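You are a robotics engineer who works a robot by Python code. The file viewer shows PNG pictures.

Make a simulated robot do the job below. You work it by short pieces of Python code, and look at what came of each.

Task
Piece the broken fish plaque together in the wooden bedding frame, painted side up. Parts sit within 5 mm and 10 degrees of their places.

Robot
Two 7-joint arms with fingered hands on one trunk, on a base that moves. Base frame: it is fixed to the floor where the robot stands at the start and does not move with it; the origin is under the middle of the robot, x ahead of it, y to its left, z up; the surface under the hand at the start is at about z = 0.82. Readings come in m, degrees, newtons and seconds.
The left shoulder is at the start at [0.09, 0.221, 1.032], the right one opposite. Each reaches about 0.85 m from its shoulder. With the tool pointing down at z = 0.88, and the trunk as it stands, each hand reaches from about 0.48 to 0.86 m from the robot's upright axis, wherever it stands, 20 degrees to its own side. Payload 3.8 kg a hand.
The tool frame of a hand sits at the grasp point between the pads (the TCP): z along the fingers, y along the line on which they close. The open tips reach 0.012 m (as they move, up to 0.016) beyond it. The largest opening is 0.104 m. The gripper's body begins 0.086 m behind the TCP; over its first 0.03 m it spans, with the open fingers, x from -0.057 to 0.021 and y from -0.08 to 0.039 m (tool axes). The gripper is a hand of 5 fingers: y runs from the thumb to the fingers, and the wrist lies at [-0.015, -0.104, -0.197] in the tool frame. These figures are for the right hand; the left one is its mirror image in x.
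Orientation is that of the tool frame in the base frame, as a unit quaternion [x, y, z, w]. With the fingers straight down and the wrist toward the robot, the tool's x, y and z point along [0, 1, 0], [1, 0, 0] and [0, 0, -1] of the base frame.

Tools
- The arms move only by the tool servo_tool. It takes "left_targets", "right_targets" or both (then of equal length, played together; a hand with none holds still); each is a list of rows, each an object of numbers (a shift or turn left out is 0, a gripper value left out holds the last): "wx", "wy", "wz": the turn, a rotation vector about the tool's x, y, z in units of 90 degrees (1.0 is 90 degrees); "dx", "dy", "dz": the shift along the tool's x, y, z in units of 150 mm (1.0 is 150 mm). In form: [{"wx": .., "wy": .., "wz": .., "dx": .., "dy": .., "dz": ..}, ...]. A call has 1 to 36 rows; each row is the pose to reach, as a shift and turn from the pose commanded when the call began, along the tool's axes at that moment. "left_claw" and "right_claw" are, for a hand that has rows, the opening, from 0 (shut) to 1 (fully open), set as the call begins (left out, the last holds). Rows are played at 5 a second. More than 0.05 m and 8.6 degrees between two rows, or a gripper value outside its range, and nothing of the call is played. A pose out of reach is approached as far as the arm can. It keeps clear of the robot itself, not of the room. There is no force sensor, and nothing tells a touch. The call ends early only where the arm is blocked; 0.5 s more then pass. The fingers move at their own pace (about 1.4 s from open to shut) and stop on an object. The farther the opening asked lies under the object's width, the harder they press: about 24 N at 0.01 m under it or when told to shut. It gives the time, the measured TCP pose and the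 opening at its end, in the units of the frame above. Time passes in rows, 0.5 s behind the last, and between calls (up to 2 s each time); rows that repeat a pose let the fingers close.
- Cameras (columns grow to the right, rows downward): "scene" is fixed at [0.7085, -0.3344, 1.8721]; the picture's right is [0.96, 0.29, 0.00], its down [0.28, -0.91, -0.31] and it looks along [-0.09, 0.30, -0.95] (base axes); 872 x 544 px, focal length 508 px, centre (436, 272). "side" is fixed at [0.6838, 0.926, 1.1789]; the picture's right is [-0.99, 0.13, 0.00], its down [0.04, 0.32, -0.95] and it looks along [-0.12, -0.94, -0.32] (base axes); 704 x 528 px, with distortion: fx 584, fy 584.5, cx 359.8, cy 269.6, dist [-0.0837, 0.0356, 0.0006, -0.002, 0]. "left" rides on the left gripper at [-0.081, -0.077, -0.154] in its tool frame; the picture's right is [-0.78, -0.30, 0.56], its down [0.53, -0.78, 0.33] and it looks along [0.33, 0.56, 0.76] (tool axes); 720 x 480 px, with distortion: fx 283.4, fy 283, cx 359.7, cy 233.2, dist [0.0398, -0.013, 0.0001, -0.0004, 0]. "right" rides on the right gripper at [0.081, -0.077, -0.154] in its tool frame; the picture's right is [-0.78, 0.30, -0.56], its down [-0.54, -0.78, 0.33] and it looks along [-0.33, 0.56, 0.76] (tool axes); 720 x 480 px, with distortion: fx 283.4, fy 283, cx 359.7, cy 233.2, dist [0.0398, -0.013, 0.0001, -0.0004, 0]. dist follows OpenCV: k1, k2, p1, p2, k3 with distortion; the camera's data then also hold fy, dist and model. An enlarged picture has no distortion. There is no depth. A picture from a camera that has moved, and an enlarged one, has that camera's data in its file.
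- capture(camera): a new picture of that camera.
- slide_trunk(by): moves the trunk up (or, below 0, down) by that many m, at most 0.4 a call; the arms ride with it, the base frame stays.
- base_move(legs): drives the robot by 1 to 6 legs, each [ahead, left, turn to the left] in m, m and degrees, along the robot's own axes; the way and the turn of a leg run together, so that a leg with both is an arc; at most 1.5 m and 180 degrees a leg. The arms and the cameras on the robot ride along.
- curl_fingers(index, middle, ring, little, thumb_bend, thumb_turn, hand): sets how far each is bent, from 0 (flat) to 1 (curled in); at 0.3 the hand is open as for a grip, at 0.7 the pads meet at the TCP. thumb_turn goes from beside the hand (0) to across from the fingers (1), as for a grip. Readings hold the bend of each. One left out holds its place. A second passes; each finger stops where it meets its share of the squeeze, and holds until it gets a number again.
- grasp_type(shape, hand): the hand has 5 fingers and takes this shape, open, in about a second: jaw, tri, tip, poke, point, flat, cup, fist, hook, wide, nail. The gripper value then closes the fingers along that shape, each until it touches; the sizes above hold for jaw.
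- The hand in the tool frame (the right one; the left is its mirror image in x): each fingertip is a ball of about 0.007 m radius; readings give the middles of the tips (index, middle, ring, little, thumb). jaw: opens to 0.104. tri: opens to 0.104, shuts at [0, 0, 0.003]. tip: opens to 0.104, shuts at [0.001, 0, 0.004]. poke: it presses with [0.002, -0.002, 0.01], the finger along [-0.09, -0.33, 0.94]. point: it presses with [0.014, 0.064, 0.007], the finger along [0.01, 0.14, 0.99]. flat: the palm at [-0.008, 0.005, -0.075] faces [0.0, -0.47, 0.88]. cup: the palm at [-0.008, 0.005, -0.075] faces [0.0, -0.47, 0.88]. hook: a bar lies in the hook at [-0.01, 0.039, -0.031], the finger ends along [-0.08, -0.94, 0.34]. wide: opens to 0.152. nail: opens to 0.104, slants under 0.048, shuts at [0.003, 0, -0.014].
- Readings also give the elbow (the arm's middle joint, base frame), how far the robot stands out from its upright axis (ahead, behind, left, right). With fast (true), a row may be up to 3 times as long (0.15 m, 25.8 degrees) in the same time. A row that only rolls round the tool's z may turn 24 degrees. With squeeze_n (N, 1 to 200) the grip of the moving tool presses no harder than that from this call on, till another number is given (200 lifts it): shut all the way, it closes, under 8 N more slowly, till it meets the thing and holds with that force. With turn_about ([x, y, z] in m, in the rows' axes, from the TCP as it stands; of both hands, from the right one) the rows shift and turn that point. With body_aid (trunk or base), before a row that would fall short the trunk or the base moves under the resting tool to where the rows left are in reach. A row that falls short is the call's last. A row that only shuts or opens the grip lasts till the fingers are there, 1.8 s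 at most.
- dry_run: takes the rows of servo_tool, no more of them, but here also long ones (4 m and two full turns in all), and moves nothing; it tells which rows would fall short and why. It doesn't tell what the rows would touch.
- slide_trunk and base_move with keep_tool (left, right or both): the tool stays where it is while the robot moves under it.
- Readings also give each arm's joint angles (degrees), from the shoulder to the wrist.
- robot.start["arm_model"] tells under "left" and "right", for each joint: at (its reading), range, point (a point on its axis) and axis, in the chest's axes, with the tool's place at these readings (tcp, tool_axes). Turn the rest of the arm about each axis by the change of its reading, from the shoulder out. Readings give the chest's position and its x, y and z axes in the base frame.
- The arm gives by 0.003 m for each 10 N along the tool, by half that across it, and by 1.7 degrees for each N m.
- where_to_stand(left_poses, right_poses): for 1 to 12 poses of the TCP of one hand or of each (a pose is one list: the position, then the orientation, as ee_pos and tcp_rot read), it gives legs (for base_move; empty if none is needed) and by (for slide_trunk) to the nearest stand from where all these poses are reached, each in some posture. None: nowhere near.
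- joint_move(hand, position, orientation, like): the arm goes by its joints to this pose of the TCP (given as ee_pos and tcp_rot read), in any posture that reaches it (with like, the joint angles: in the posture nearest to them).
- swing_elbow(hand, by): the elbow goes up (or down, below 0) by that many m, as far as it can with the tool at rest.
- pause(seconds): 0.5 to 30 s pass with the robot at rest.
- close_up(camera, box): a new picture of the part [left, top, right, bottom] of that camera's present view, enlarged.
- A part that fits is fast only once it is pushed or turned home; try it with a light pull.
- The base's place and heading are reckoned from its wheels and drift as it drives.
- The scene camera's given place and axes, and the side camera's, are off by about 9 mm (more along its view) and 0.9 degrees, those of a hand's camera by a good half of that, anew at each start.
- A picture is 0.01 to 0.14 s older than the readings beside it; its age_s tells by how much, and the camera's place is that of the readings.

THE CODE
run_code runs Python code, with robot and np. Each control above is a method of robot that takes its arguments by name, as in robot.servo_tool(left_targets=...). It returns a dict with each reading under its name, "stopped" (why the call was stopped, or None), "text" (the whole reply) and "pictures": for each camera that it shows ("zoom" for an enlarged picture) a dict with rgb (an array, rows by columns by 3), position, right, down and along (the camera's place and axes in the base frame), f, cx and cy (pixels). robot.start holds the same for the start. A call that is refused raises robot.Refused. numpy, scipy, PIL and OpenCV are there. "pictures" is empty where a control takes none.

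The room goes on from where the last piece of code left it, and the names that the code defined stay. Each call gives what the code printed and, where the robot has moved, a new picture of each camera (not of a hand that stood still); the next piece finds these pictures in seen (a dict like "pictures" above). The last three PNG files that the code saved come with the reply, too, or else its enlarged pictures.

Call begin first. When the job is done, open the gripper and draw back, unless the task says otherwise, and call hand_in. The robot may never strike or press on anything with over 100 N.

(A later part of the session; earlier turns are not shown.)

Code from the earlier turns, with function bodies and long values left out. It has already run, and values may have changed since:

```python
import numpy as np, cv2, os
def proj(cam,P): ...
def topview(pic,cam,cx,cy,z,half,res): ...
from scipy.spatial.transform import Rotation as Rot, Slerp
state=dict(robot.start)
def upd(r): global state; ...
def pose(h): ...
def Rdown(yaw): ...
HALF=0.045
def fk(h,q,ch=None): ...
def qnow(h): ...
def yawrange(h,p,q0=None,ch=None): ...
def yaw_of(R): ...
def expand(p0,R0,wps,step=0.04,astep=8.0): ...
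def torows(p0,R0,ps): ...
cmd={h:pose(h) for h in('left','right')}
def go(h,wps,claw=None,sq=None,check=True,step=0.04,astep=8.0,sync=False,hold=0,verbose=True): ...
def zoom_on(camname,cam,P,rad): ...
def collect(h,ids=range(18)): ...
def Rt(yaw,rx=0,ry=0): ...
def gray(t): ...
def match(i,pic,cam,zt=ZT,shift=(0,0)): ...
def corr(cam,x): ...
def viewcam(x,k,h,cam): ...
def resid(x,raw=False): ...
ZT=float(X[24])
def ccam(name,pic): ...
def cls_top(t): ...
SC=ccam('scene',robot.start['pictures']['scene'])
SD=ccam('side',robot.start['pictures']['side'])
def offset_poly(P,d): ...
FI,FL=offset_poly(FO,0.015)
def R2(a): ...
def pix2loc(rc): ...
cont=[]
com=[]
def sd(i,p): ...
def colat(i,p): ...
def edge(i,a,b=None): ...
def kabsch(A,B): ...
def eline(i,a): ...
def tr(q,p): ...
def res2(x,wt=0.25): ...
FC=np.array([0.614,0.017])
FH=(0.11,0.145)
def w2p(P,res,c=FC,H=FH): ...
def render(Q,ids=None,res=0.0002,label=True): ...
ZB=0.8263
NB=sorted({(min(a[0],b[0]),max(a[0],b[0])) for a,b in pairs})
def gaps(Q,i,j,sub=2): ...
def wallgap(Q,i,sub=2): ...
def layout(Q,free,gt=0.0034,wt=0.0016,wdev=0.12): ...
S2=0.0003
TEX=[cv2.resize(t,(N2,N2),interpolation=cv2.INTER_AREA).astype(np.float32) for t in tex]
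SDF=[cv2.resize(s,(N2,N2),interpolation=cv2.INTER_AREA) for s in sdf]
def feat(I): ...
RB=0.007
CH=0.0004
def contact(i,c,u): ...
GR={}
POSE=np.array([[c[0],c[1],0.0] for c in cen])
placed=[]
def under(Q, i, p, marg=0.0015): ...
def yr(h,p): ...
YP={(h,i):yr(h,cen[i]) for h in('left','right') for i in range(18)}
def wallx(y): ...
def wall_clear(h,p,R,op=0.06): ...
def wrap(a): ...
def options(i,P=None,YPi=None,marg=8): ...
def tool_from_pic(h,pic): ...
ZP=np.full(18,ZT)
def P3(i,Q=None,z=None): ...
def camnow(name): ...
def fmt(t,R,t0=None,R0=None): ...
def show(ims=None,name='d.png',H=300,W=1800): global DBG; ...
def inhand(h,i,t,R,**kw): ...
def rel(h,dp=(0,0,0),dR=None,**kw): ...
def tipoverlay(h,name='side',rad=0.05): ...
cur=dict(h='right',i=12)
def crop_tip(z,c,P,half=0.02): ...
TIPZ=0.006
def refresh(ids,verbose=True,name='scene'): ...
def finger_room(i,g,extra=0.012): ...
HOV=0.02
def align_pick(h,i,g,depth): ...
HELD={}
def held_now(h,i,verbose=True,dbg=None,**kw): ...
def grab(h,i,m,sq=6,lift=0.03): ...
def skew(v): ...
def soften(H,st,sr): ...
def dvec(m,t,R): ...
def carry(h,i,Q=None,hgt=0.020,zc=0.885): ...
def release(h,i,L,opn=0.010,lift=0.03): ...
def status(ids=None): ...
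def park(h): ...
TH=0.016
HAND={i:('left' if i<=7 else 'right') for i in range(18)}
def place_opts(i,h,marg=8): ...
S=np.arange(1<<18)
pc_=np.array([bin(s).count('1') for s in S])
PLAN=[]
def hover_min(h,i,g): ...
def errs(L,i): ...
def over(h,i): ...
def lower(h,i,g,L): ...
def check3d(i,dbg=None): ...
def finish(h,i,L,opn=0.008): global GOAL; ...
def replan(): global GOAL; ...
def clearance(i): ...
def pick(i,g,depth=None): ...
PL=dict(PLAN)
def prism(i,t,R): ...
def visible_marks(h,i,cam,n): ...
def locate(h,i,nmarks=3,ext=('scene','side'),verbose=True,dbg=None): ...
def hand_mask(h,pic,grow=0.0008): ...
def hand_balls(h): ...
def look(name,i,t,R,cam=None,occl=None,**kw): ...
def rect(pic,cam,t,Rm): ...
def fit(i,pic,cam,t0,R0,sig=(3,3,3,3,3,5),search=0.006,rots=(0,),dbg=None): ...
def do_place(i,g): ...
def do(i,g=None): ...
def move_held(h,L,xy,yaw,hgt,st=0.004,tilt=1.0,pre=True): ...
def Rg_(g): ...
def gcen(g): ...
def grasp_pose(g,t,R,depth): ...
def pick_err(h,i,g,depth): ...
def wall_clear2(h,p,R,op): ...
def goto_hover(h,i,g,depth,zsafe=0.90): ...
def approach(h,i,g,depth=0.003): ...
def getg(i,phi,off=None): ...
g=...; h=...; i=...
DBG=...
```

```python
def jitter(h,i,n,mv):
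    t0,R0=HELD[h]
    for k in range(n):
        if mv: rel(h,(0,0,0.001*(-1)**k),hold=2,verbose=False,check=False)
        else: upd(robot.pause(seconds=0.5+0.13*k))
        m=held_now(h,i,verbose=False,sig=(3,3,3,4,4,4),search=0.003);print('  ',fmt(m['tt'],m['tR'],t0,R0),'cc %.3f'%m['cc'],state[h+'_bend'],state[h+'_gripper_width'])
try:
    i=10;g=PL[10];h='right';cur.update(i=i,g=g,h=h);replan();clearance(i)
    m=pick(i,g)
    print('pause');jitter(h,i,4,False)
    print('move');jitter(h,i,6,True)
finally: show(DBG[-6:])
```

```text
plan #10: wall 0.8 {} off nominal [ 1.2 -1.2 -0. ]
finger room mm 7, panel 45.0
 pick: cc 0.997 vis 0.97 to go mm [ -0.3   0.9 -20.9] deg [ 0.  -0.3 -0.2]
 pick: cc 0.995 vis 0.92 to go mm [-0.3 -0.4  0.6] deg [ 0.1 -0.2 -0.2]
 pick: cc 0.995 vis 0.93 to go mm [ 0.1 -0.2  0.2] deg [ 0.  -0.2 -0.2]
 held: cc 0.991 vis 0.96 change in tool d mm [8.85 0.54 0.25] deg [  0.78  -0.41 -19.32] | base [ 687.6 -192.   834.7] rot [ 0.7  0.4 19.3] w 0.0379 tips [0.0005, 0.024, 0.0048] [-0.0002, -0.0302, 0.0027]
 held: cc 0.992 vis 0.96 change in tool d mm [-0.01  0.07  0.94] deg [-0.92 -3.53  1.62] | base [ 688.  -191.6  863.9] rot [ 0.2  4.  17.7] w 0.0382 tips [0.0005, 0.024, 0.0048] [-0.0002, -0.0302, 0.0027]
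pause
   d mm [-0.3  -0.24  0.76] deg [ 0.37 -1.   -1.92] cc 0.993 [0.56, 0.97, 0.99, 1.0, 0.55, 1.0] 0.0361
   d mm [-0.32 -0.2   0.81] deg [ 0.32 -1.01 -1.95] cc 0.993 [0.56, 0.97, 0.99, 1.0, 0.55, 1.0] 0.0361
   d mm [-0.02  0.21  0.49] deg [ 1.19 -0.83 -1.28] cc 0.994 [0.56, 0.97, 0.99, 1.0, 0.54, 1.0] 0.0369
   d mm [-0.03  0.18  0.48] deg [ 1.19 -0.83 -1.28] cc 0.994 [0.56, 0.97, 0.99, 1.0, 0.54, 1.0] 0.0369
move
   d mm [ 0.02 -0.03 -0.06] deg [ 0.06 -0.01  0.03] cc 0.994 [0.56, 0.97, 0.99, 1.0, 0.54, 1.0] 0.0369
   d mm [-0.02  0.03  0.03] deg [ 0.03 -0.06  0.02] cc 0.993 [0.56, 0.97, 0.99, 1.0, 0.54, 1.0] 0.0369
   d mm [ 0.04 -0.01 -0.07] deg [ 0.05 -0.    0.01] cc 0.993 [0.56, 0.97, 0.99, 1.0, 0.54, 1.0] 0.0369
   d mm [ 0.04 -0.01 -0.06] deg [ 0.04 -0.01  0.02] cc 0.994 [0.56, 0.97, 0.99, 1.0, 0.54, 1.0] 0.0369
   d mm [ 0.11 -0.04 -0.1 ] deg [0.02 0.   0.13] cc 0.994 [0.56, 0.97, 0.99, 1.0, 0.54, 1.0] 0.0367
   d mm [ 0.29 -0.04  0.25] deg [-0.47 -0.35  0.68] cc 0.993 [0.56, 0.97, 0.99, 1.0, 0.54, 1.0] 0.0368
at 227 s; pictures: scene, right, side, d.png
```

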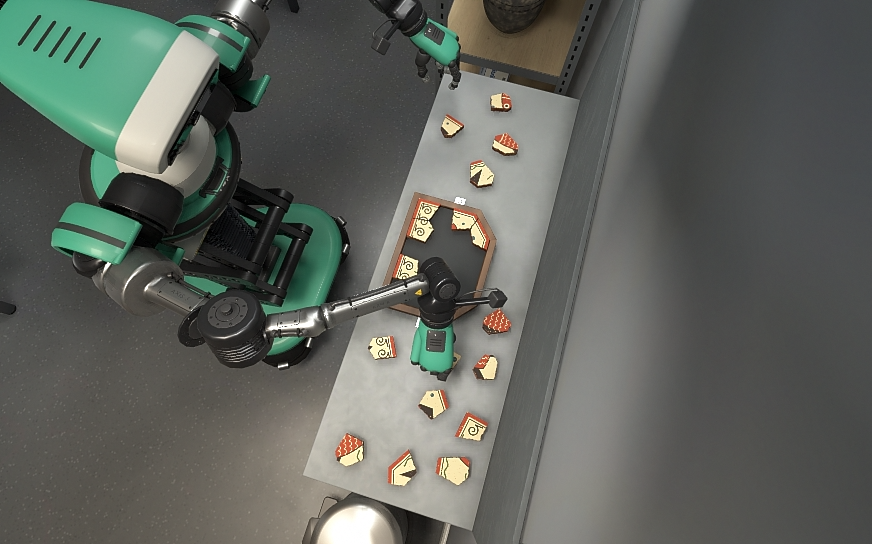

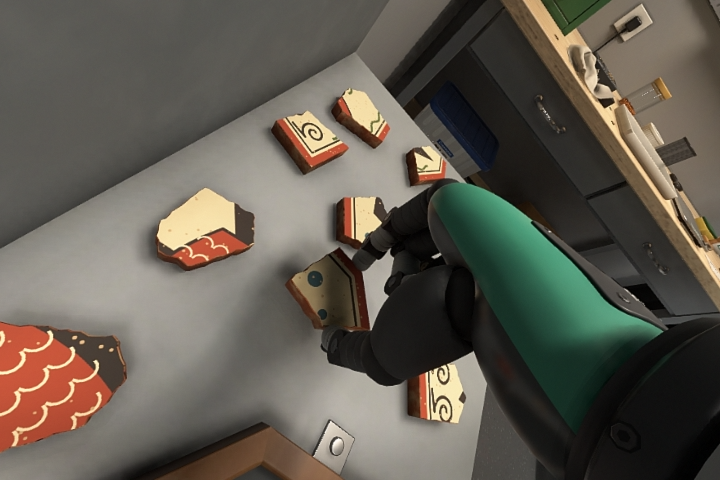

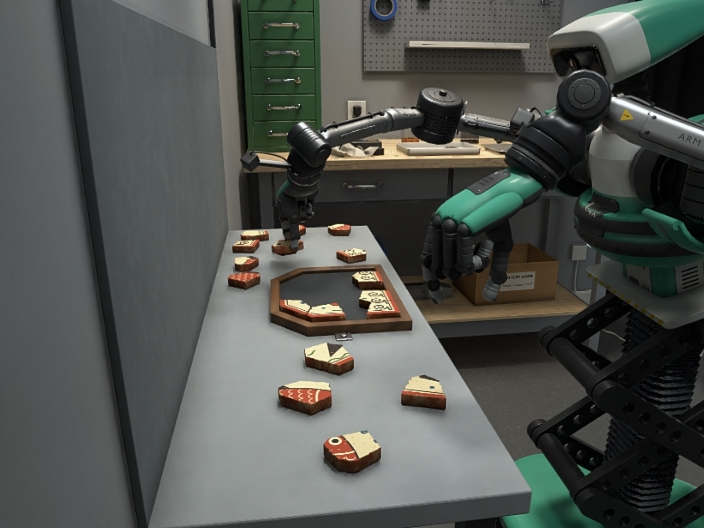

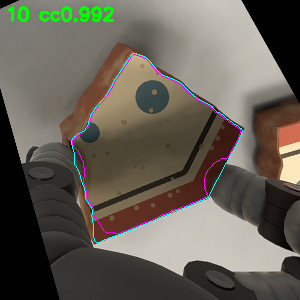

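```python
def set_down(h,i,Q,opn=0.012):
    Q=np.array(Q,float)
    for j in range(18):
        if j!=i: assert sd(j,(tr(Q,cont[i][::4])-POSE[j][:2])@R2(POSE[j][2])).min()>0.012,j
    carry(h,i,Q,hgt=ZT-ZB-TH+0.008,zc=0.875)
    m=held_now(h,i,verbose=False);L=dict(t=m['t'],R=m['R'],tool=m['tool'][0])
    move_held(h,L,m['t'][:2],Q[2],ZT-ZB-TH-0.0008,st=0.002,pre=False)
    m=held_now(h,i,verbose=False);print(' set down',fmt(m['t'],m['R']));assert m['t'][2]<ZT+0.0025
    release(h,i,m,opn=opn);ZP[i]=ZT;refresh([i],name=h)
try:
    set_down('right',10,(0.60,-0.295,85))
finally: pass
# contact flatness: how much the outline bulges at the contact, over +-5 mm
def flat(i,p):
    k=np.argmin(np.linalg.norm(cont[i]-p,axis=1));n=len(cont[i]);a,b,c=cont[i][(k-11)%n],cont[i][k],cont[i][(k+11)%n]
    u,v=b-a,c-b;return np.degrees(np.arctan2(u[0]*v[1]-u[1]*v[0],u@v))
for j in range(18):
    for g in GR[j]:
        if 'cost0' not in g:g['cost0']=g['cost']
        g['bulge']=max(flat(j,g['a']),flat(j,g['b']));g['cost']=g['cost0']+max(0,g['bulge']-14)*0.8
    GR[j].sort(key=lambda g:g['cost'])
print('done grips',[(j,round(max(flat(j,g['a']),flat(j,g['b'])))) for j,g in PLAN[:5]])
OPT={j:options(j) for j in range(18) if j not in placed}
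def make_plan(first=None):
    global PLAN,PL
    ALL={}
    for i in range(18):
        if i in placed:continue
        b={}
        for g in OPT[i]+place_opts(i,HAND[i]):
            k=sum(1<<j for j in g['u'] if j!='F')
            if k not in b or g['tc']<b[k]['tc']:b[k]=g
        ALL[i]=b
    CST={i:np.min([g['tc']+14*((S&k)>0) for k,g in ALL[i].items()],axis=0) for i in ALL}
    V=np.full(1<<18,1e9);V[-1]=0;A_=np.zeros(1<<18,int)
    for n in range(17,0,-1):
        s=S[pc_==n]
        for i in ALL:
            ok=s[(s>>i)&1==0];v=CST[i][ok]+V[ok|(1<<i)];bt=v<V[ok]-1e-9;V[ok[bt]]=v[bt];A_[ok[bt]]=i
    s=sum(1<<j for j in placed);PLAN=[];ims=[]
    while s!=(1<<18)-1:
        i=int(A_[s]) if first is None or PLAN else first
        k,g=min(ALL[i].items(),key=lambda kg:kg[1]['tc']+14*((s&kg[0])>0));PLAN.append((i,g))
        print(i,g['h'],g['u'],'phi',g['phi'],'regrip' if g.get('re') else 'yp %.0f wc %.0f'%(g['yp'],g['wc']*1e3),'yg %.0f w%.0f a%.0f o%.0f b%.0f'%(g['yg'],g['w']*1e3,g['ang'],g['off']*1e3,g['bulge']),'OVER' if s&k else '');s|=1<<i
        ims.append(drawg(i,g))
    PL=dict(PLAN);return ims
def drawg(i,g):
    v=np.where((SDF[i]<0)[...,None],TEX[i],110).astype(np.uint8).copy();f=lambda p:(int((HALF-p[1])/S2),int((HALF-p[0])/S2))
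    cv2.circle(v,f(g['a']),23,(0,255,0),2);cv2.circle(v,f(g['b']),23,(0,120,255),2);cv2.line(v,f(g['a']),f(g['b']),(0,255,0),1);cv2.circle(v,f(com[i]),3,(0,0,255),-1);cv2.putText(v,str(i),(5,25),0,0.9,(255,255,255),2);return v
YP['right',10]=yr('right',POSE[10]);YP['left',10]=None;OPT[10]=options(10)
show(make_plan(10),H=240,W=1700)
```

```text
set down [ 599.  -295.9  834.2] rot [-0.1 -0.1 85.6]
10 moved [ 2.24 -1.48 -0.09]
done grips [(2, 1), (4, 0), (6, 4), (7, 0), (10, 74)]
10 right {11, 'F'} phi -117 yp -32 wc 173 yg 0 w44 a9 o-1 b12 
0 left {13, 6} phi 114 yp 114 wc 44 yg -59 w41 a13 o0 b4 OVER
13 right {8, 'F'} phi 54 yp 54 wc 69 yg 19 w53 a21 o0 b0 
8 right {1, 3} phi -123 regrip yg -31 w51 a12 o0 b3 
1 left {11, 'F'} phi 87 yp 87 wc 170 yg 18 w49 a19 o0 b11 
14 right {5, 'F'} phi -96 regrip yg 6 w46 a15 o1 b14 
5 left {'F', 15} phi 120 yp 120 wc 37 yg -94 w63 a12 o0 b2 
15 right {9, 11} phi 81 yp 81 wc 206 yg -34 w52 a6 o3 b1 
9 right {3, 'F'} phi -141 regrip yg 11 w51 a15 o0 b8 
16 right {11, 'F'} phi -36 yp -36 wc 110 yg 86 w44 a16 o1 b10 
11 right {1, 10, 5} phi 42 regrip yg 33 w51 a10 o3 b13 OVER
17 right {3, 'F'} phi -168 regrip yg 95 w61 a17 o0 b-8 
3 left {8, 2} phi 63 yp 63 wc 74 yg -27 w45 a13 o0 b11 OVER
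at 235 s; pictures: scene, right, side, d.png
```

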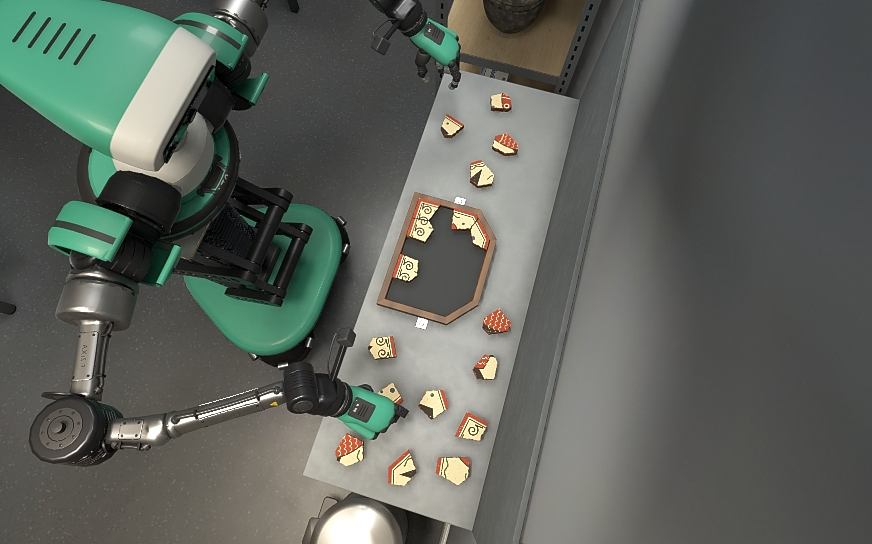

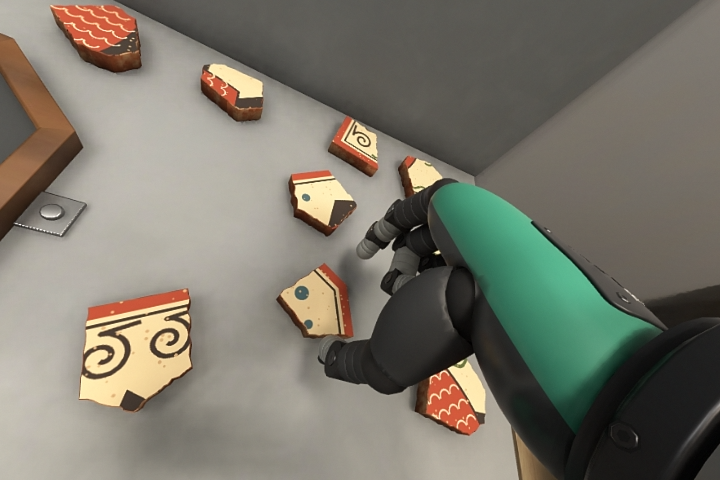

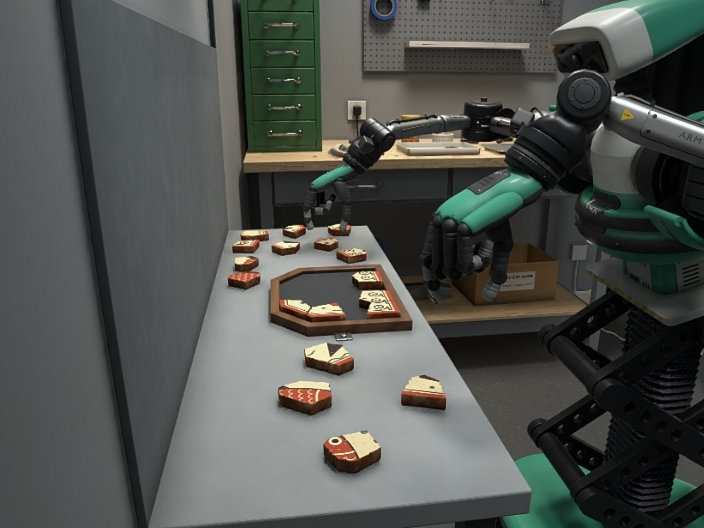

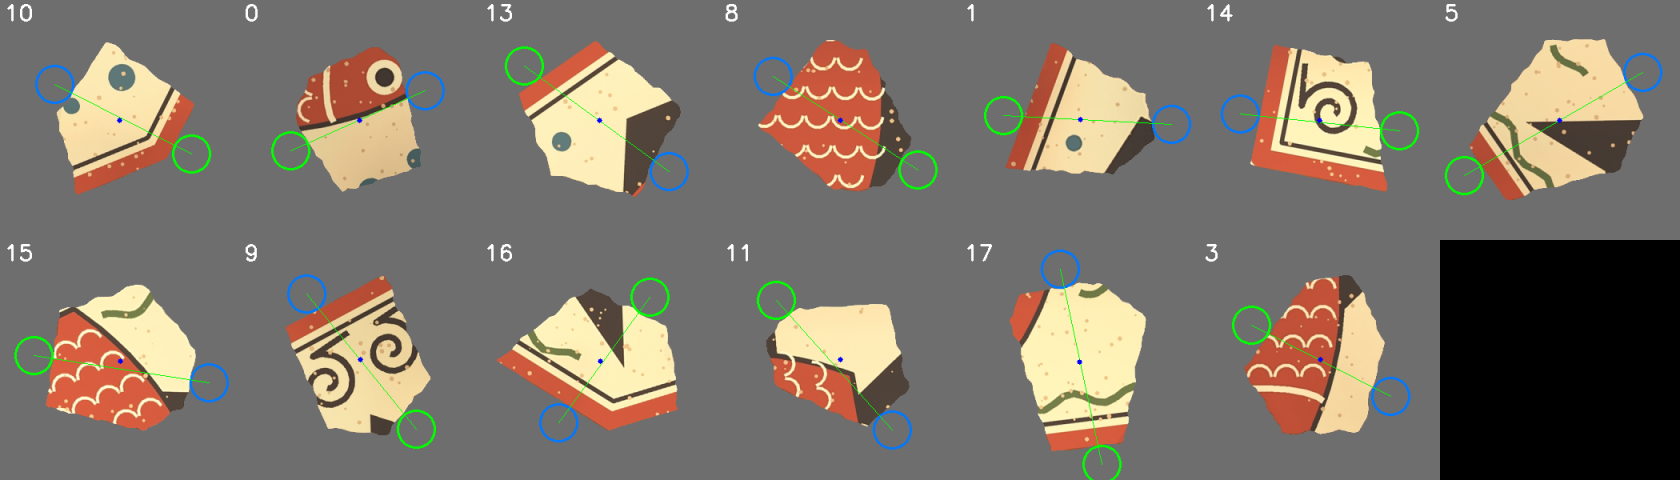

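```python
def jitter(h,i,n):
    t0,R0=HELD[h];o=[]
    for k in range(n):
        rel(h,(0,0,0.002*(-1)**k),hold=2+k%3,verbose=False,check=False)
        m=held_now(h,i,verbose=False,sig=(3,3,3,4,4,4),search=0.003);print('  ',fmt(m['tt'],m['tR'],t0,R0),state[h+'_gripper_width'])
try:
    i=10;g=PL[10];h='right';cur.update(i=i,g=g,h=h)
    m=approach(h,i,g,depth=0.0015);DBG.clear();m=grab(h,i,m,lift=0.02)
    print('6 N');jitter(h,i,8)
    go(h,[cmd[h]],claw=0,sq=12,check=False,hold=3,verbose=False);held_now(h,i)
    print('12 N');jitter(h,i,8)
finally: show(DBG[-6:])
```

```text
finger room mm 29, panel 175.5
 pick: cc 0.999 vis 0.98 to go mm [ -2.4   1.5 -21.4] deg [ 0.3 -0.  -0.2]
 pick: cc 0.998 vis 0.93 to go mm [ 0.4  1.  -0.8] deg [ 0.4 -0.1  0.2]
 pick: cc 0.998 vis 0.90 to go mm [-0.  -0.4  0.6] deg [ 0.4 -0.   0.2]
 held: cc 0.998 vis 0.82 change in tool d mm [-0.37 -0.95 -0.23] deg [-0.11 -0.11  0.02] | base [ 598.7 -296.8  835.5] rot [-0.1  0.1 85.6] w 0.0381 tips [-0.0002, 0.0247, 0.0044] [-0.0004, -0.0287, 0.0033]
 held: cc 0.998 vis 0.82 change in tool d mm [ 0.31 -0.17 -0.08] deg [-0.63  0.21 -1.24] | base [ 598.7 -295.4  853.4] rot [-0.8  0.2 86.7] w 0.0382 tips [0.0012, 0.0253, 0.0036] [-0.0004, -0.0287, 0.0033]
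6 N
   d mm [ 0.02 -0.02 -0.05] deg [ 0.02  0.03 -0.01] 0.0382
   d mm [ 0.1  -0.15  0.01] deg [-0.17  0.05  0.18] 0.0382
   d mm [ 0.17  0.14 -0.05] deg [0.27 0.23 2.74] 0.0383
   d mm [-0.27 -0.08 -0.05] deg [ 0.02 -0.14  1.57] 0.0381
   d mm [-0.45 -0.08 -0.02] deg [-0.07 -0.3   1.12] 0.0381
   d mm [-0.43 -0.1  -0.07] deg [-0.04 -0.29  1.13] 0.0381
   d mm [-0.88  0.82 -0.01] deg [ 1.39 -0.67 -1.72] 0.0366
   d mm [-0.46  0.18 -0.  ] deg [ 0.6  -0.29  0.08] 0.0379
 held: cc 0.998 vis 0.82 change in tool d mm [ 0.4   0.36 -0.17] deg [0.34 0.38 0.3 ] | base [ 599.2 -296.   855. ] rot [ 0.  -0.3 86.3] w 0.0382 tips [-0.0005, 0.0251, 0.0035] [-0.0002, -0.0283, 0.0032]
12 N
   d mm [ 0.02 -0.   -0.02] deg [ 0.05  0.03 -0.  ] 0.038
   d mm [ 0.02  0.02 -0.02] deg [ 0.02  0.03 -0.  ] 0.038
   d mm [ 0.02 -0.01 -0.03] deg [0.03 0.01 0.  ] 0.038
   d mm [ 0.03 -0.01 -0.05] deg [ 0.05  0.04 -0.  ] 0.038
   d mm [ 0.03 -0.02 -0.06] deg [ 0.05  0.06 -0.  ] 0.038
   d mm [ 0.05 -0.02 -0.09] deg [ 0.07  0.06 -0.01] 0.038
   d mm [-0.01  0.01 -0.  ] deg [0.02 0.01 0.01] 0.038
   d mm [ 0.04 -0.01 -0.06] deg [ 0.06  0.04 -0.  ] 0.038
at 258 s; pictures: scene, right, side, d.png
```

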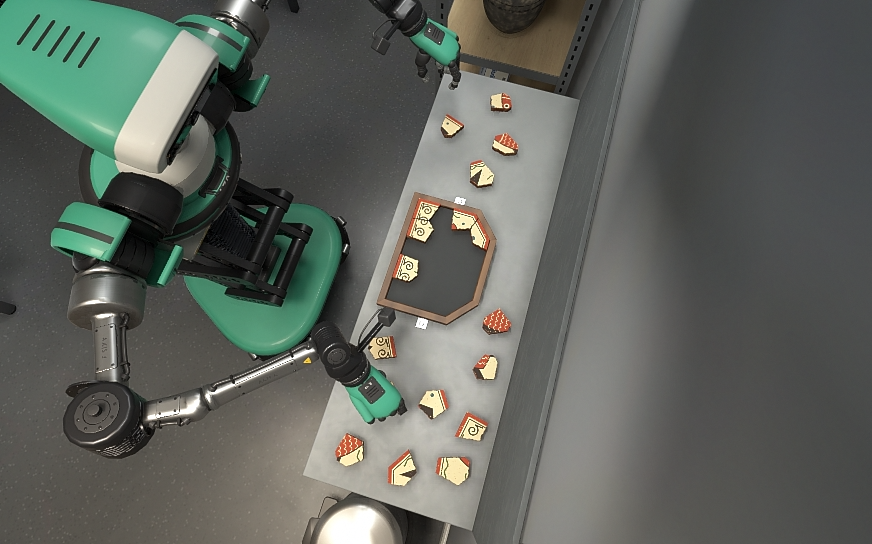

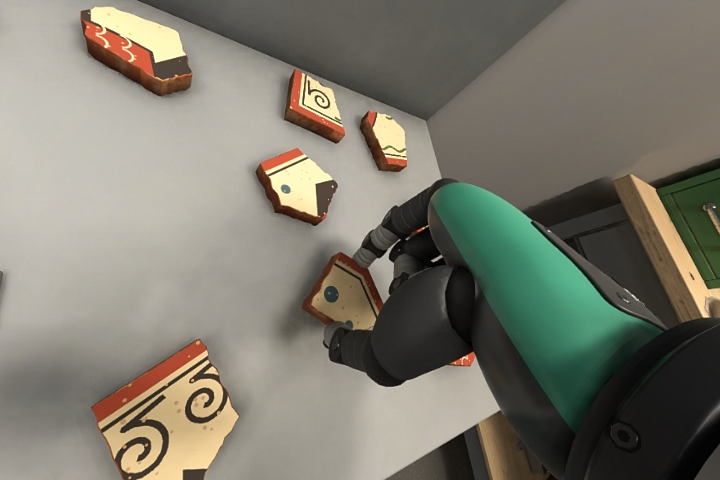

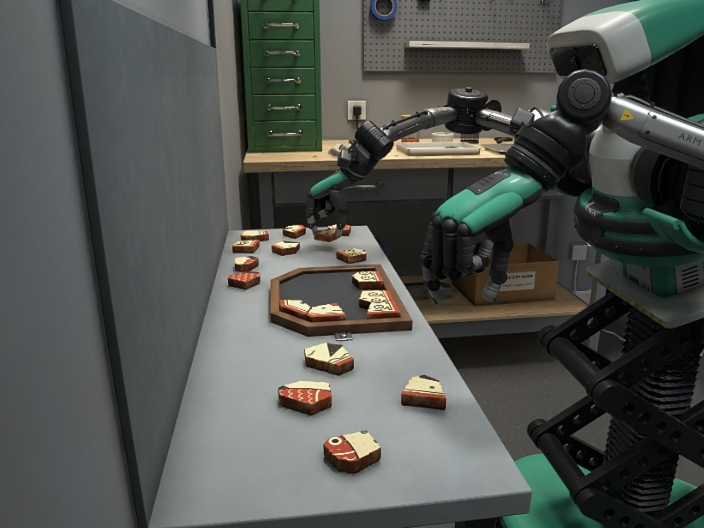

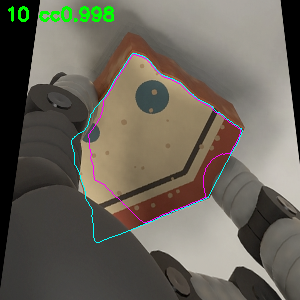

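```python
def grab(h,i,m,lift=0.03,back=0.0):
    HELD[h]=(m['tt'],m['tR']);t0,R0=HELD[h]
    go(h,[cmd[h]],claw=0,sq=6,check=False,hold=1,verbose=False)
    go(h,[cmd[h]],claw=0,sq=12,check=False,hold=2,verbose=False)
    m=held_now(h,i,verbose=False,sig=(4,4,3,5,5,8),rots=(-12,-8,-4,0,4,8,12));print(' closed:',fmt(m['tt'],m['tR'],t0,R0),'cc %.3f'%m['cc'])
    assert np.degrees(Rot.from_matrix(m['tR']@R0.T).magnitude())<7 and np.linalg.norm(m['tt']-t0)<0.006,'shifted on closing'
    t0,R0=HELD[h];p,R=cmd[h];go(h,[(p+[-back*0.1,0,0.008],R,0.004),(p+[-back,0,lift],R,0.012)],hold=1,verbose=False)
    m=held_now(h,i,verbose=False,dbg=DBG,sig=(4,4,4,8,8,8));print(' lifted:',fmt(m['tt'],m['tR'],t0,R0),'cc %.3f'%m['cc'],'z %.4f'%m['t'][2])
    return m
def pick(i,g,depth=None):
    h=g['h'];depth=g.get('depth',0.0015 if any(j=='F' or j in placed for j in g.get('u',())) else 0.003) if depth is None else depth
    refresh([i]);m=approach(h,i,g,depth=depth);DBG.clear();return grab(h,i,m,back=0.012 if POSE[i][0]>0.745 else 0)
try: do_place(10,g)
finally: show(DBG[-6:])
```

```text
at: dx 0.41 dy -0.36 h 21.40 | tilt -0.2 -0.1 yaw 0.03 | sd [0.18 0.18 0.23] k [ 0.   1.7 -0.3] hand cc0.999 7:0.5 side:0.4
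 at: dx 0.13 dy -0.21 h 19.15 | tilt -0.1 -0.2 yaw 0.04 | sd [0.18 0.18 0.23] k [-0.  -0.4 -0.1] hand cc0.999 7:0.3 side:0.6
 hover needed 2.3
 at: dx 0.41 dy -0.10 h 12.65 | tilt 0.3 0.1 yaw 0.09 | sd [0.18 0.18 0.23] k [0.5 0.4 0.1] hand cc0.999 7:0.2 side:0.5
 at: dx 0.43 dy -0.30 h 4.84 | tilt -0.2 -0.1 yaw 0.07 | sd [0.18 0.18 0.22] k [0.6 0.1 0.3] hand cc0.999 7:0.4 side:0.6
 at: dx -0.17 dy 0.05 h 2.91 | tilt -0.2 -0.1 yaw 0.07 | sd [0.18 0.18 0.22] k [0.6 0.4 0.7] hand cc0.999 7:0.4 side:0.5
 #10 height -0.02 mm tilt -0.0 0.0
 #10 goal -0.27 -0.03 0.08 | nominal 1.5 mm 0.0 deg | wall 1.0 {}
at 273 s; pictures: scene, right, side, d.png
```

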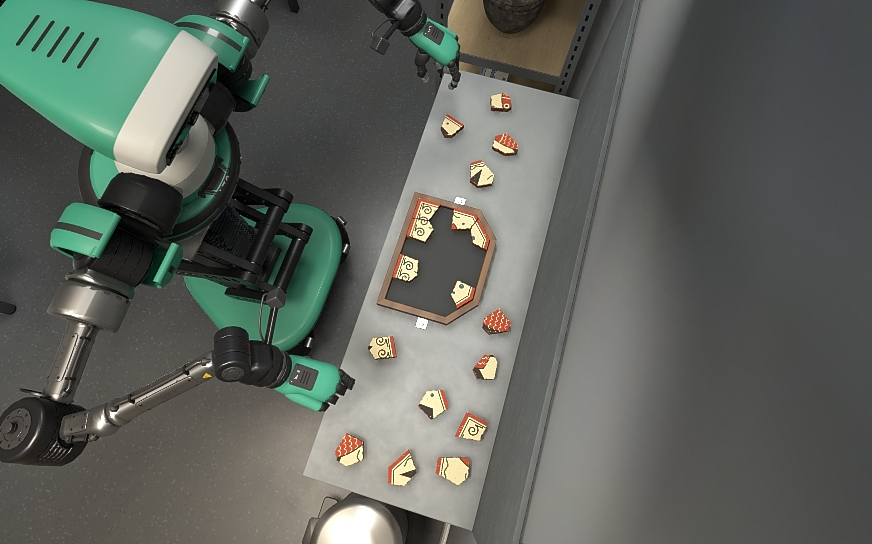

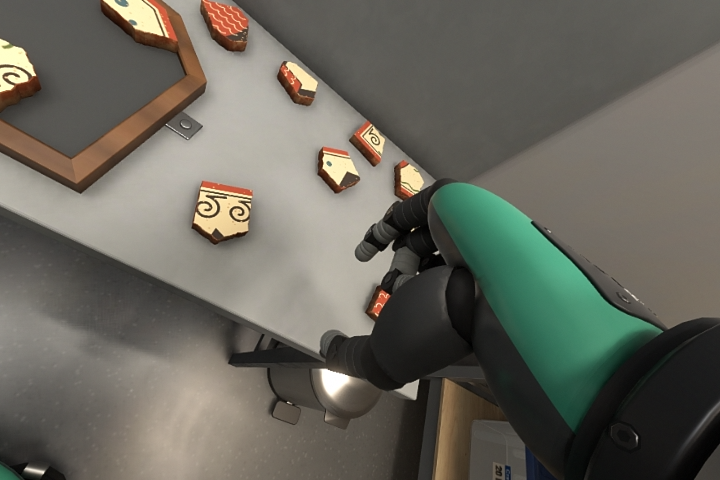

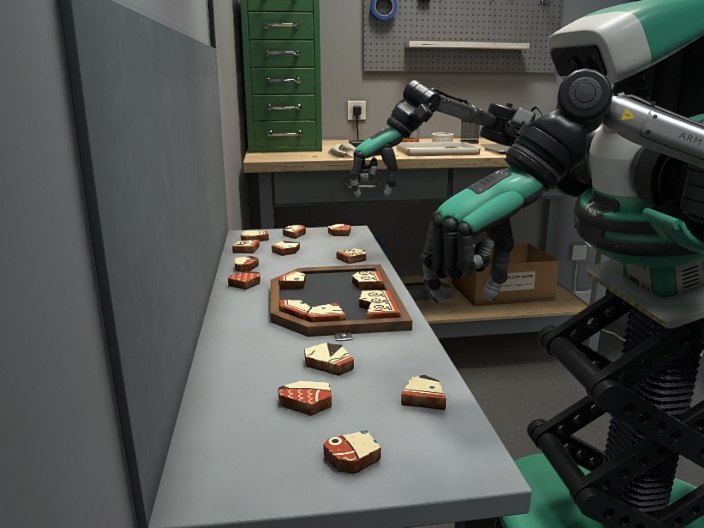

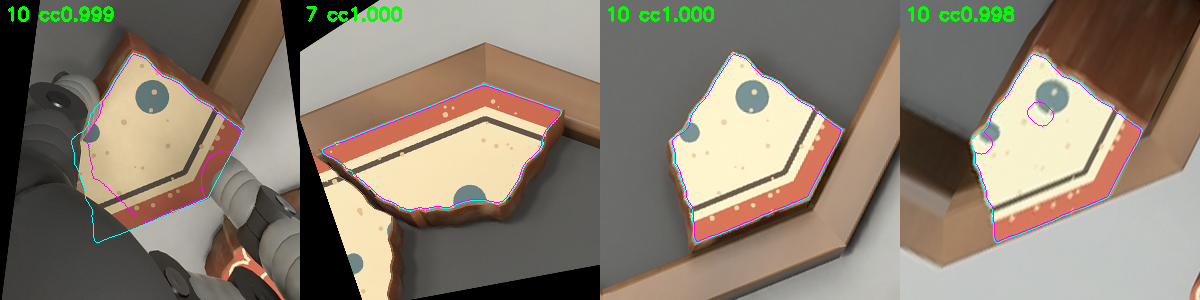

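```python
Q=replan();print({(a,b):round(float(gaps(Q,a,b).min()*1000),1) for a,b in NB})
try: do(13)
finally: show(DBG[-6:])
```

```text
{(0, 3): 1.9, (0, 6): 2.2, (0, 7): 2.1, (0, 13): 2.4, (1, 8): 3.1, (1, 10): 2.0, (1, 11): 2.4, (1, 13): 1.8, (2, 3): 2.2, (2, 4): 2.2, (2, 9): 1.8, (2, 17): 1.9, (3, 8): 2.4, (3, 9): 2.1, (3, 15): 1.7, (3, 17): 2.1, (4, 17): 1.8, (5, 11): 2.4, (5, 12): 2.3, (5, 14): 1.9, (5, 15): 2.1, (5, 16): 1.9, (6, 7): 2.4, (6, 17): 1.4, (7, 13): 1.8, (8, 11): 2.3, (8, 13): 1.8, (8, 15): 2.3, (9, 12): 1.8, (9, 15): 2.4, (10, 11): 1.9, (10, 16): 1.9, (11, 15): 2.0, (11, 16): 2.0, (12, 14): 2.0, (12, 15): 2.1}
plan #13: wall 1.4 {7: 1.7} off nominal [ 1.   0.  -0.4]
finger room mm 44, panel 75.1
 pick: cc 0.998 vis 0.99 to go mm [  0.2   0.7 -21.8] deg [0.3 0.1 0.1]
 pick: cc 0.999 vis 0.92 to go mm [-0.1  0.   0.3] deg [0.3 0.2 0.1]
 closed: d mm [ 0.94  1.33 -0.27] deg [ 0.05 -0.01 -0.78] cc 0.999
 lifted: d mm [-0.01  0.02  0.03] deg [ 0.03 -0.01 -0.03] cc 0.999 z 0.8650
 at: dx -0.46 dy -0.36 h 21.87 | tilt -0.7 -0.0 yaw 0.29 | sd [0.12 0.09 0.18] k [ 1.6 -0.8  0.3] hand cc0.999 7:0.4 6:0.4 10:0.2 side:1.0
 at: dx -0.14 dy -0.19 h 18.76 | tilt -0.0 0.2 yaw -0.17 | sd [0.12 0.09 0.18] k [ 0.4 -0.4 -0.9] hand cc0.999 7:0.5 6:0.3 10:0.5 side:0.8
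 hover needed 2.3
 at: dx -0.07 dy -1.10 h 12.55 | tilt -0.4 -0.2 yaw 1.47 | sd [0.11 0.09 0.18] k [0.9 0.5 0.4] hand cc0.999 7:0.3 6:0.4 10:0.4 side:0.6
 at: dx 0.31 dy 0.68 h 4.98 | tilt -0.0 -0.0 yaw -0.73 | sd [0.11 0.09 0.18] k [ 0.6  0.6 -0.2] hand cc0.999 7:0.5 6:0.4 10:0.4 side:0.5
 at: dx -0.68 dy 0.32 h 2.68 | tilt -0.0 0.1 yaw -0.25 | sd [0.11 0.09 0.18] k [0.9 0.8 1.4] hand cc0.999 7:0.3 6:0.3 10:0.4 side:0.7
 at: dx -0.69 dy 0.35 h 2.71 | tilt -0.0 0.1 yaw -0.24 | sd [0.11 0.09 0.18] k [0.9 0.7 1.4] hand cc0.999 7:0.3 6:0.3 10:0.4 side:0.6
 #13 height -0.00 mm tilt -0.0 -0.1
13 moved [-0.19  0.8   0.54]
 #13 goal -0.88 1.15 0.30 | nominal 1.2 mm -0.1 deg | wall 2.3 {7: 0.9}
at 299 s; pictures: scene, right, side, d.png
```

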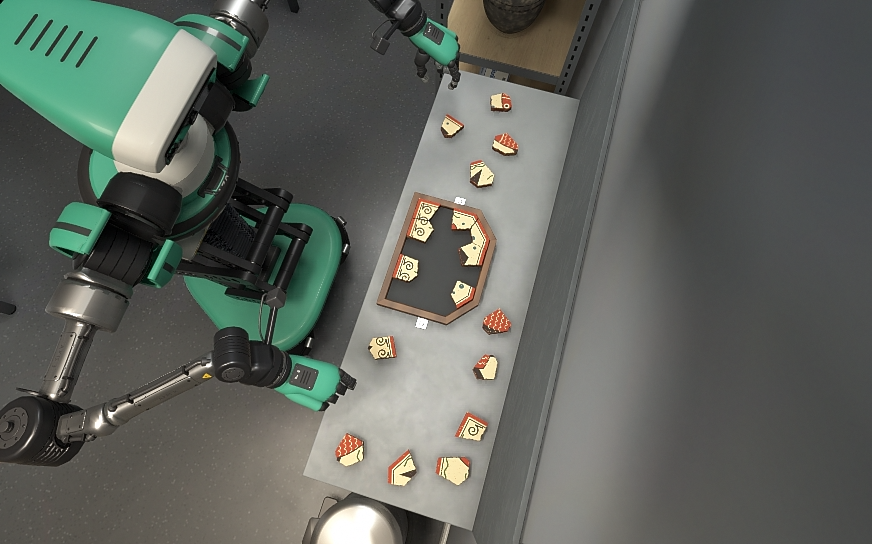

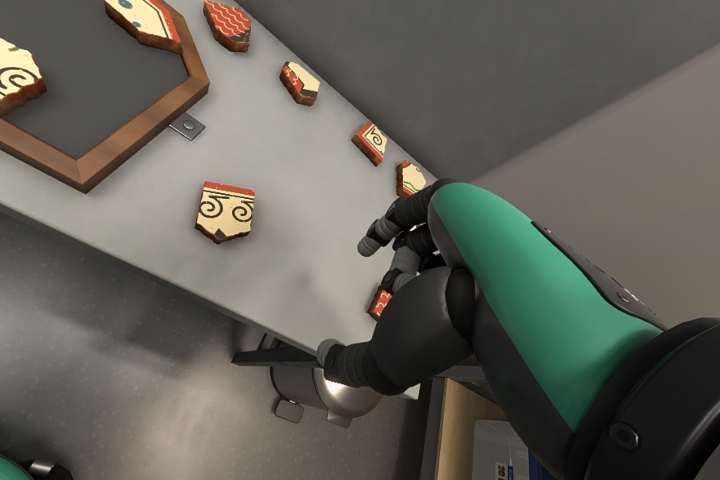

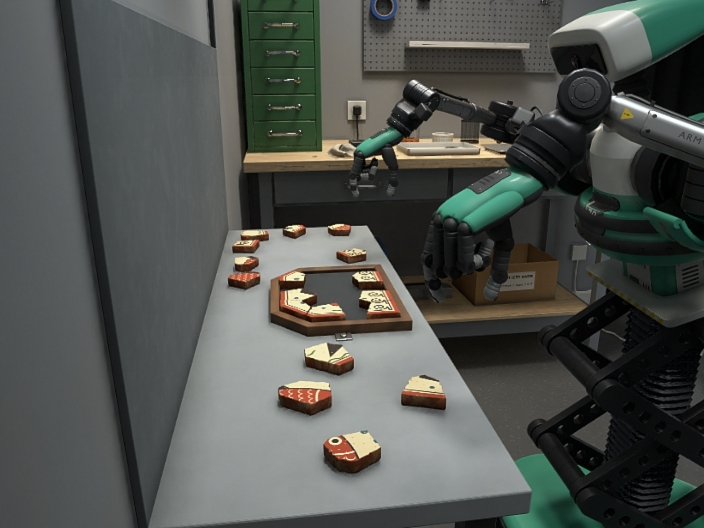

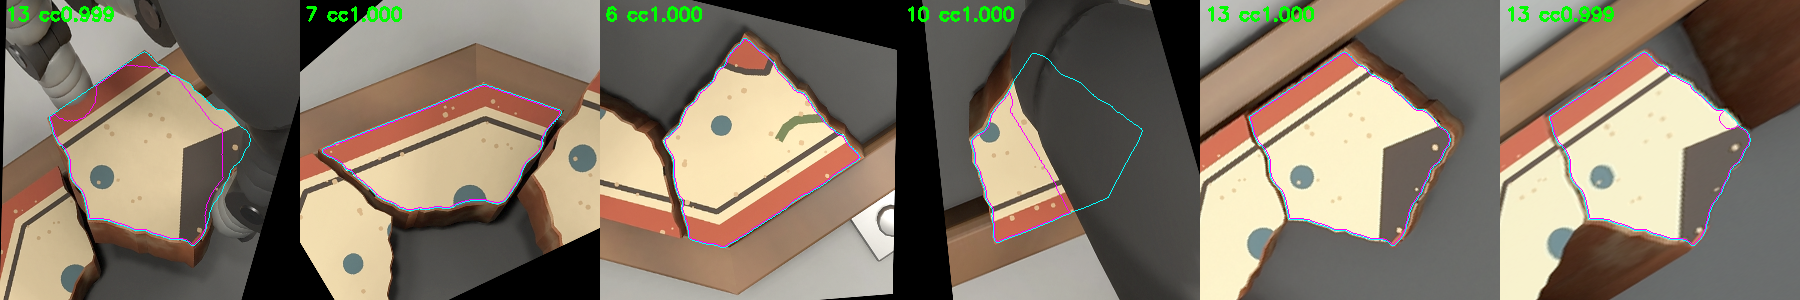

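```python
def pokeball(h):
    s=1 if h=='right' else -1
    return np.array(state[h+'_fingertips'][0])+0.0025*np.array([-0.09*s,-0.33,0.94])
def nudge(h,i,ang,dist,off=0.0,yaw=0,gap=0.003,depth=0.004,low=False):
    u=np.array([np.cos(np.radians(ang)),np.sin(np.radians(ang))]);v=np.array([-u[1],u[0]]);Ri=R2(POSE[i][2])
    pl,a=contact(i,com[i]+Ri.T@v*off,-Ri.T@u);P=tr(POSE[i],pl);S0=P-u*gap
    room=min([sd(j,((q-POSE[j][:2])@R2(POSE[j][2]))[None])[0]-RB for j in placed if j!=i for q in(S0,P)]+[S0@n-d-RB for n,d in FL])
    print('nudge',i,'contact angle %.0f room %.1f'%(a,room*1e3));assert room>0.0015
    R=Rdown(yaw);b=R.apply(pokeball(h));z=ZP[i]-depth
    p,R0=cmd[h];zs=0.872;wps=[(np.r_[p[:2],max(p[2],zs)],R0,0.015)] if p[2]<zs-0.002 else []
    go(h,wps+[(np.r_[S0,zs]-b*[1,1,0],R,0.03)]*2+[(np.r_[S0,ZP[i]+0.013]-b,R,0.008)],hold=2,verbose=False)
    def where():
        m=look(h,i,*P3(i),sig=(3,3,3,1,1,3));p,Rt_=tool_from_pic(h,m['pic']);return m,m['R'].T@(p+Rt_.apply(pokeball(h))-m['t'])
    m,q=where();e=np.r_[S0,z]-np.r_[tr(POSE[i],q[:2]),ZP[i]+q[2]];print('  to go',np.round(e*1e3,1),'cc %.3f'%m['cc']);assert m['cc']>0.97 and np.hypot(e[0],e[1])<0.004
    p,R=cmd[h];go(h,[(p+[e[0],e[1],0],R)]*2+[(p+e,R,0.004)],hold=2,verbose=False)
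    m,q=where();k=np.argmax(sd(i,q[:2]+np.arange(0,0.01,0.0001)[:,None]*(Ri.T@u))-RB-CH<=0)*0.0001;print('  gap %.1f depth %.1f'%(k*1e3,-q[2]*1e3))
    p,R=cmd[h];go(h,[(p+np.r_[u*(k+dist),0],R,0.001)],hold=2,verbose=False)
    go(h,[(p,R,0.002),(p+[0,0,0.03],R,0.008)],hold=1,verbose=False)
    refresh([i]+[j for j in placed if(min(i,j),max(i,j)) in NB]);status([i])
try:
    upd(robot.grasp_type(shape='poke',hand='left'));print(state['left_fingertips'],state['left_gripper_width'],state['left_bend'])
    go('left',[((0.62,0.07,0.90),Rdown(0))],verbose=False)
    p,R=pose('left');P=p+R.apply(pokeball('left'));z=zoom_on('side',SD,P+[0,0,0.02],0.05);DBG+=[crop_tip(z,ccam('side',z),P),z['rgb']]
    z=zoom_on('left',camnow('left'),P,0.04);DBG+=[crop_tip(z,ccam('left',z),P)]
finally: show(H=400)
```

```text
[[-0.0021, 0.0049, 0.0045], [0.0082, -0.0024, -0.0423], [0.0251, -0.007, -0.0497], [0.0377, -0.0087, -0.055], [-0.0113, 0.0006, -0.0389]] 0.0 [0.68, 0.9, 0.92, 0.92, 1.0, 0.94]
at 303 s; pictures: scene, left, side, d.png
```

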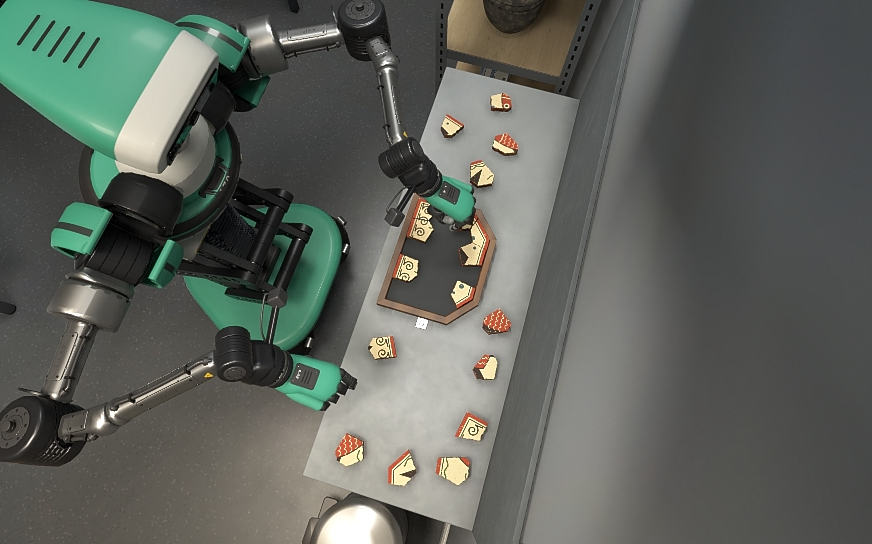

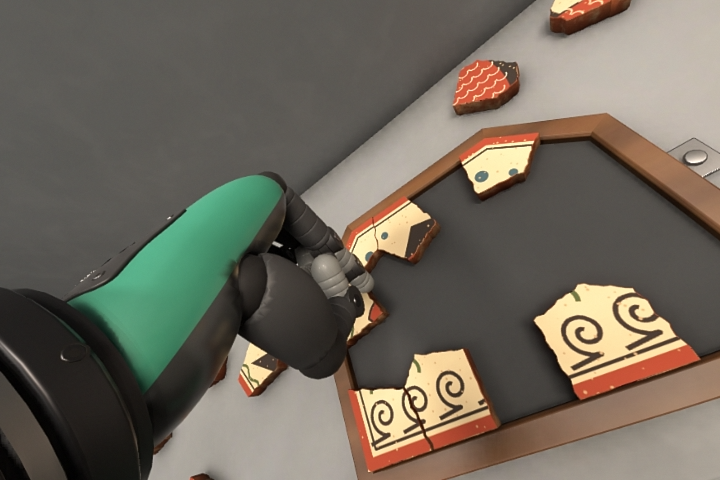

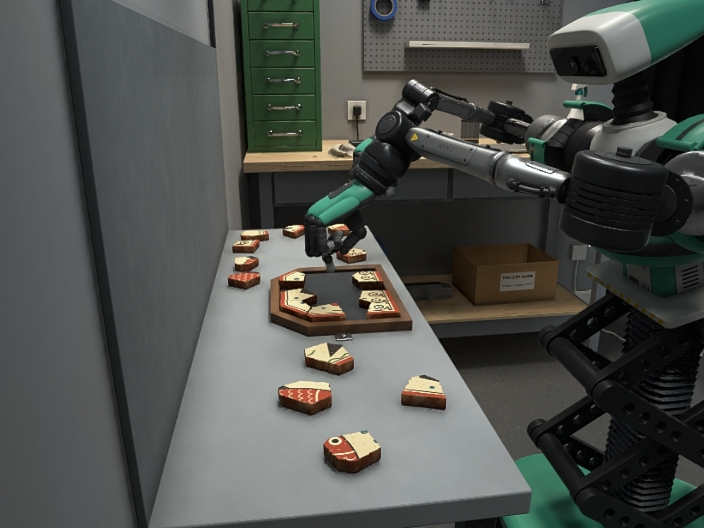

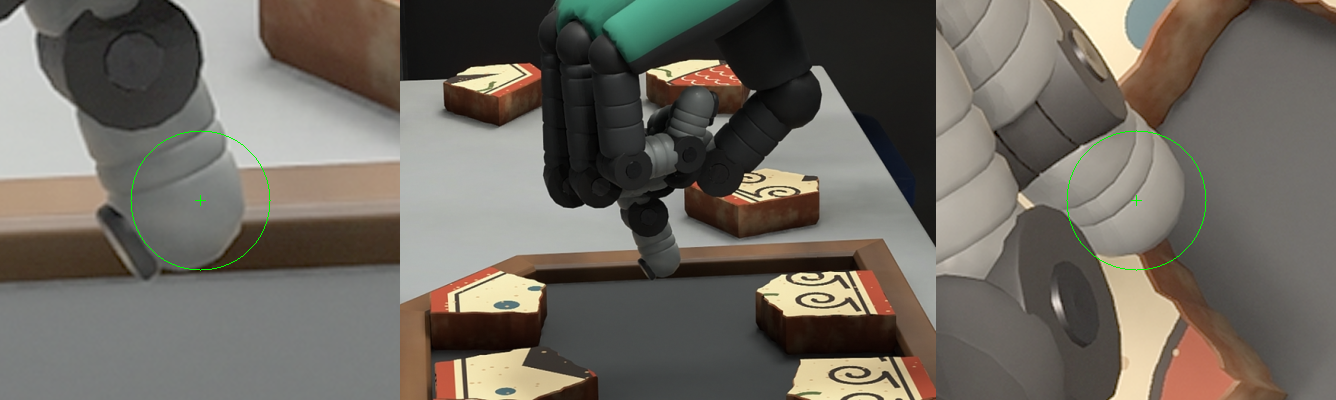

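```python
def pokeball(h): return np.array([0.0015*(1 if h=='right' else -1),0.007,0.007])
def tool_world(h,nmarks=3,skip=None):
    pic=robot.capture(camera=h)['pictures'][h];cam=ccam(h,pic);pt,Rt_=tool_from_pic(h,pic)
    A=np.diag(1/np.array([.0008]*3+[.002]*3)**2);b=np.zeros(6);used=[]
    for j in visible_marks(h,skip,cam,nmarks+3):
        if len(used)>=nmarks:break
        tj,Rj=P3(j);mj=look(h,j,tj,Rj,cam=cam,sig=(2,2,2,1,1,2),search=0.003)
        if mj is None or mj['cc']<0.98 or mj['vis']<0.3:continue
        J=np.eye(6);J[:3,3:]=-skew(tj-pt);W=soften(mj['H'],8e-5,0.12);A+=J.T@W@J;b+=J.T@W@-dvec(mj,tj,Rj);used.append(j)
    x=np.linalg.solve(A,b);return pt+x[:3],Rot.from_rotvec(x[3:])*Rt_,used
def nudge(h,i,ang,dist,off=0.0,yaw=0,gap=0.0035,depth=0.004,back=(-0.07,0.03)):
    u=np.array([np.cos(np.radians(ang)),np.sin(np.radians(ang))]);v=np.array([-u[1],u[0]]);Ri=R2(POSE[i][2])
    pl,a=contact(i,com[i]+Ri.T@v*off,-Ri.T@u);P=tr(POSE[i],pl);S0=P-u*gap
    room=min([sd(j,((q-POSE[j][:2])@R2(POSE[j][2]))[None])[0]-RB for j in placed if j!=i for q in(S0,P)]+[S0@n-d-RB for n,d in FL])
    print('nudge',i,'contact angle %.0f room %.1f'%(a,room*1e3));assert room>0.002
    R=Rdown(yaw);b=R.apply(pokeball(h));z=ZP[i]-depth
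    p,R0=cmd[h];zs=0.875;wps=[(np.r_[p[:2],max(p[2],zs)],R0,0.015)] if p[2]<zs-0.002 else []
    go(h,wps+[(np.r_[S0,zs]-b*[1,1,0],R,0.03)]*2+[(np.r_[S0,ZP[i]+0.013]-b,R,0.008)],hold=2,verbose=False)
    def where():
        p,R,us=tool_world(h,skip=i);return p+R.apply(pokeball(h)),us
    q,us=where();e=np.r_[S0,z]-q;assert np.hypot(e[0],e[1])<0.004
    p,R=cmd[h];go(h,[(p+[e[0],e[1],0],R)]*2+[(p+e,R,0.004)],hold=2,verbose=False)
    q,us=where();e=P+u*dist-q[:2];p,R=cmd[h];go(h,[(p+np.r_[e,0],R,0.001)],hold=2,verbose=False)
    q,us=where();print('  pushed to %.2f past contact, side %.1f, depth %.1f'%((q[:2]-P)@u*1e3,(q[:2]-P)@v*1e3,(ZP[i]-q[2])*1e3),us)
    go(h,[(p,R,0.002),(p+[0,0,0.03],R,0.008),(p+[back[0],back[1],0.05],R,0.03)],hold=1,verbose=False)
    refresh([i]+[j for j in placed if(min(i,j),max(i,j)) in NB]);status([i])
try:
    nudge('left',7,50,0.0010,off=-0.001,back=(-0.1,0.08))
    nudge('left',13,-8,0.0015,off=-0.008,back=(-0.1,0.08))
finally: show([topview(zz,ccam('scene',zz),0.665,0.07,ZB+TH,(0.06,0.08),0.0002) for zz in[zoom_on('scene',SC,(0.665,0.07,0.84),0.075)]],H=500)
```

```text
nudge 7 contact angle -28 room -2.9
Traceback (most recent call last):
  File "code52", line 29, in <module>
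    nudge('left',7,50,0.0010,off=-0.001,back=(-0.1,0.08))
    ~~~~~^^^^^^^^^^^^^^^^^^^^^^^^^^^^^^^^^^^^^^^^^^^^^^^^
  File "code52", line 16, in nudge
    print('nudge',i,'contact angle %.0f room %.1f'%(a,room*1e3));assert room>0.002
                                                                        ^^^^^^^^^^
AssertionError
at 303 s; pictures: d.png
```

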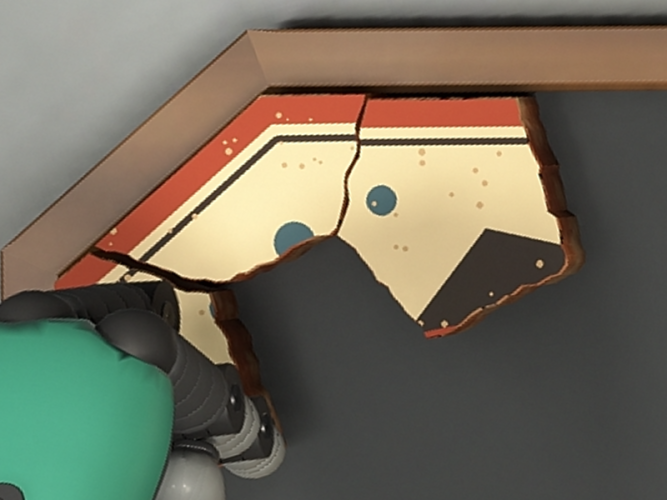

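```python
def frameview(ids=None,res=0.0002):
    zz=zoom_on('scene',SC,(*FC,0.84),0.125);return topview(zz,ccam('scene',zz),FC[0],FC[1],ZB+TH,FH,res)
try:
    nudge('left',7,40,0.0009,off=0.002,back=(-0.1,0.08))
    nudge('left',13,-8,0.0015,off=-0.008,back=(-0.1,0.08))
finally: show([frameview()],H=500)
```

```text
nudge 7 contact angle -3 room 4.7
  pushed to 1.19 past contact, side -0.3, depth 3.4 [13, 10, 8]
 #7 goal -0.06 -0.87 0.09 | nominal 1.2 mm 0.4 deg | wall 1.2 {6: 2.4, 13: 0.9}
nudge 13 contact angle 34 room 37.5
  pushed to 1.58 past contact, side 0.1, depth 4.6 [10, 12, 8]
 #13 goal -0.87 1.16 0.31 | nominal 1.2 mm -0.1 deg | wall 2.3 {7: 0.9}
at 320 s; pictures: scene, left, side, d.png
```

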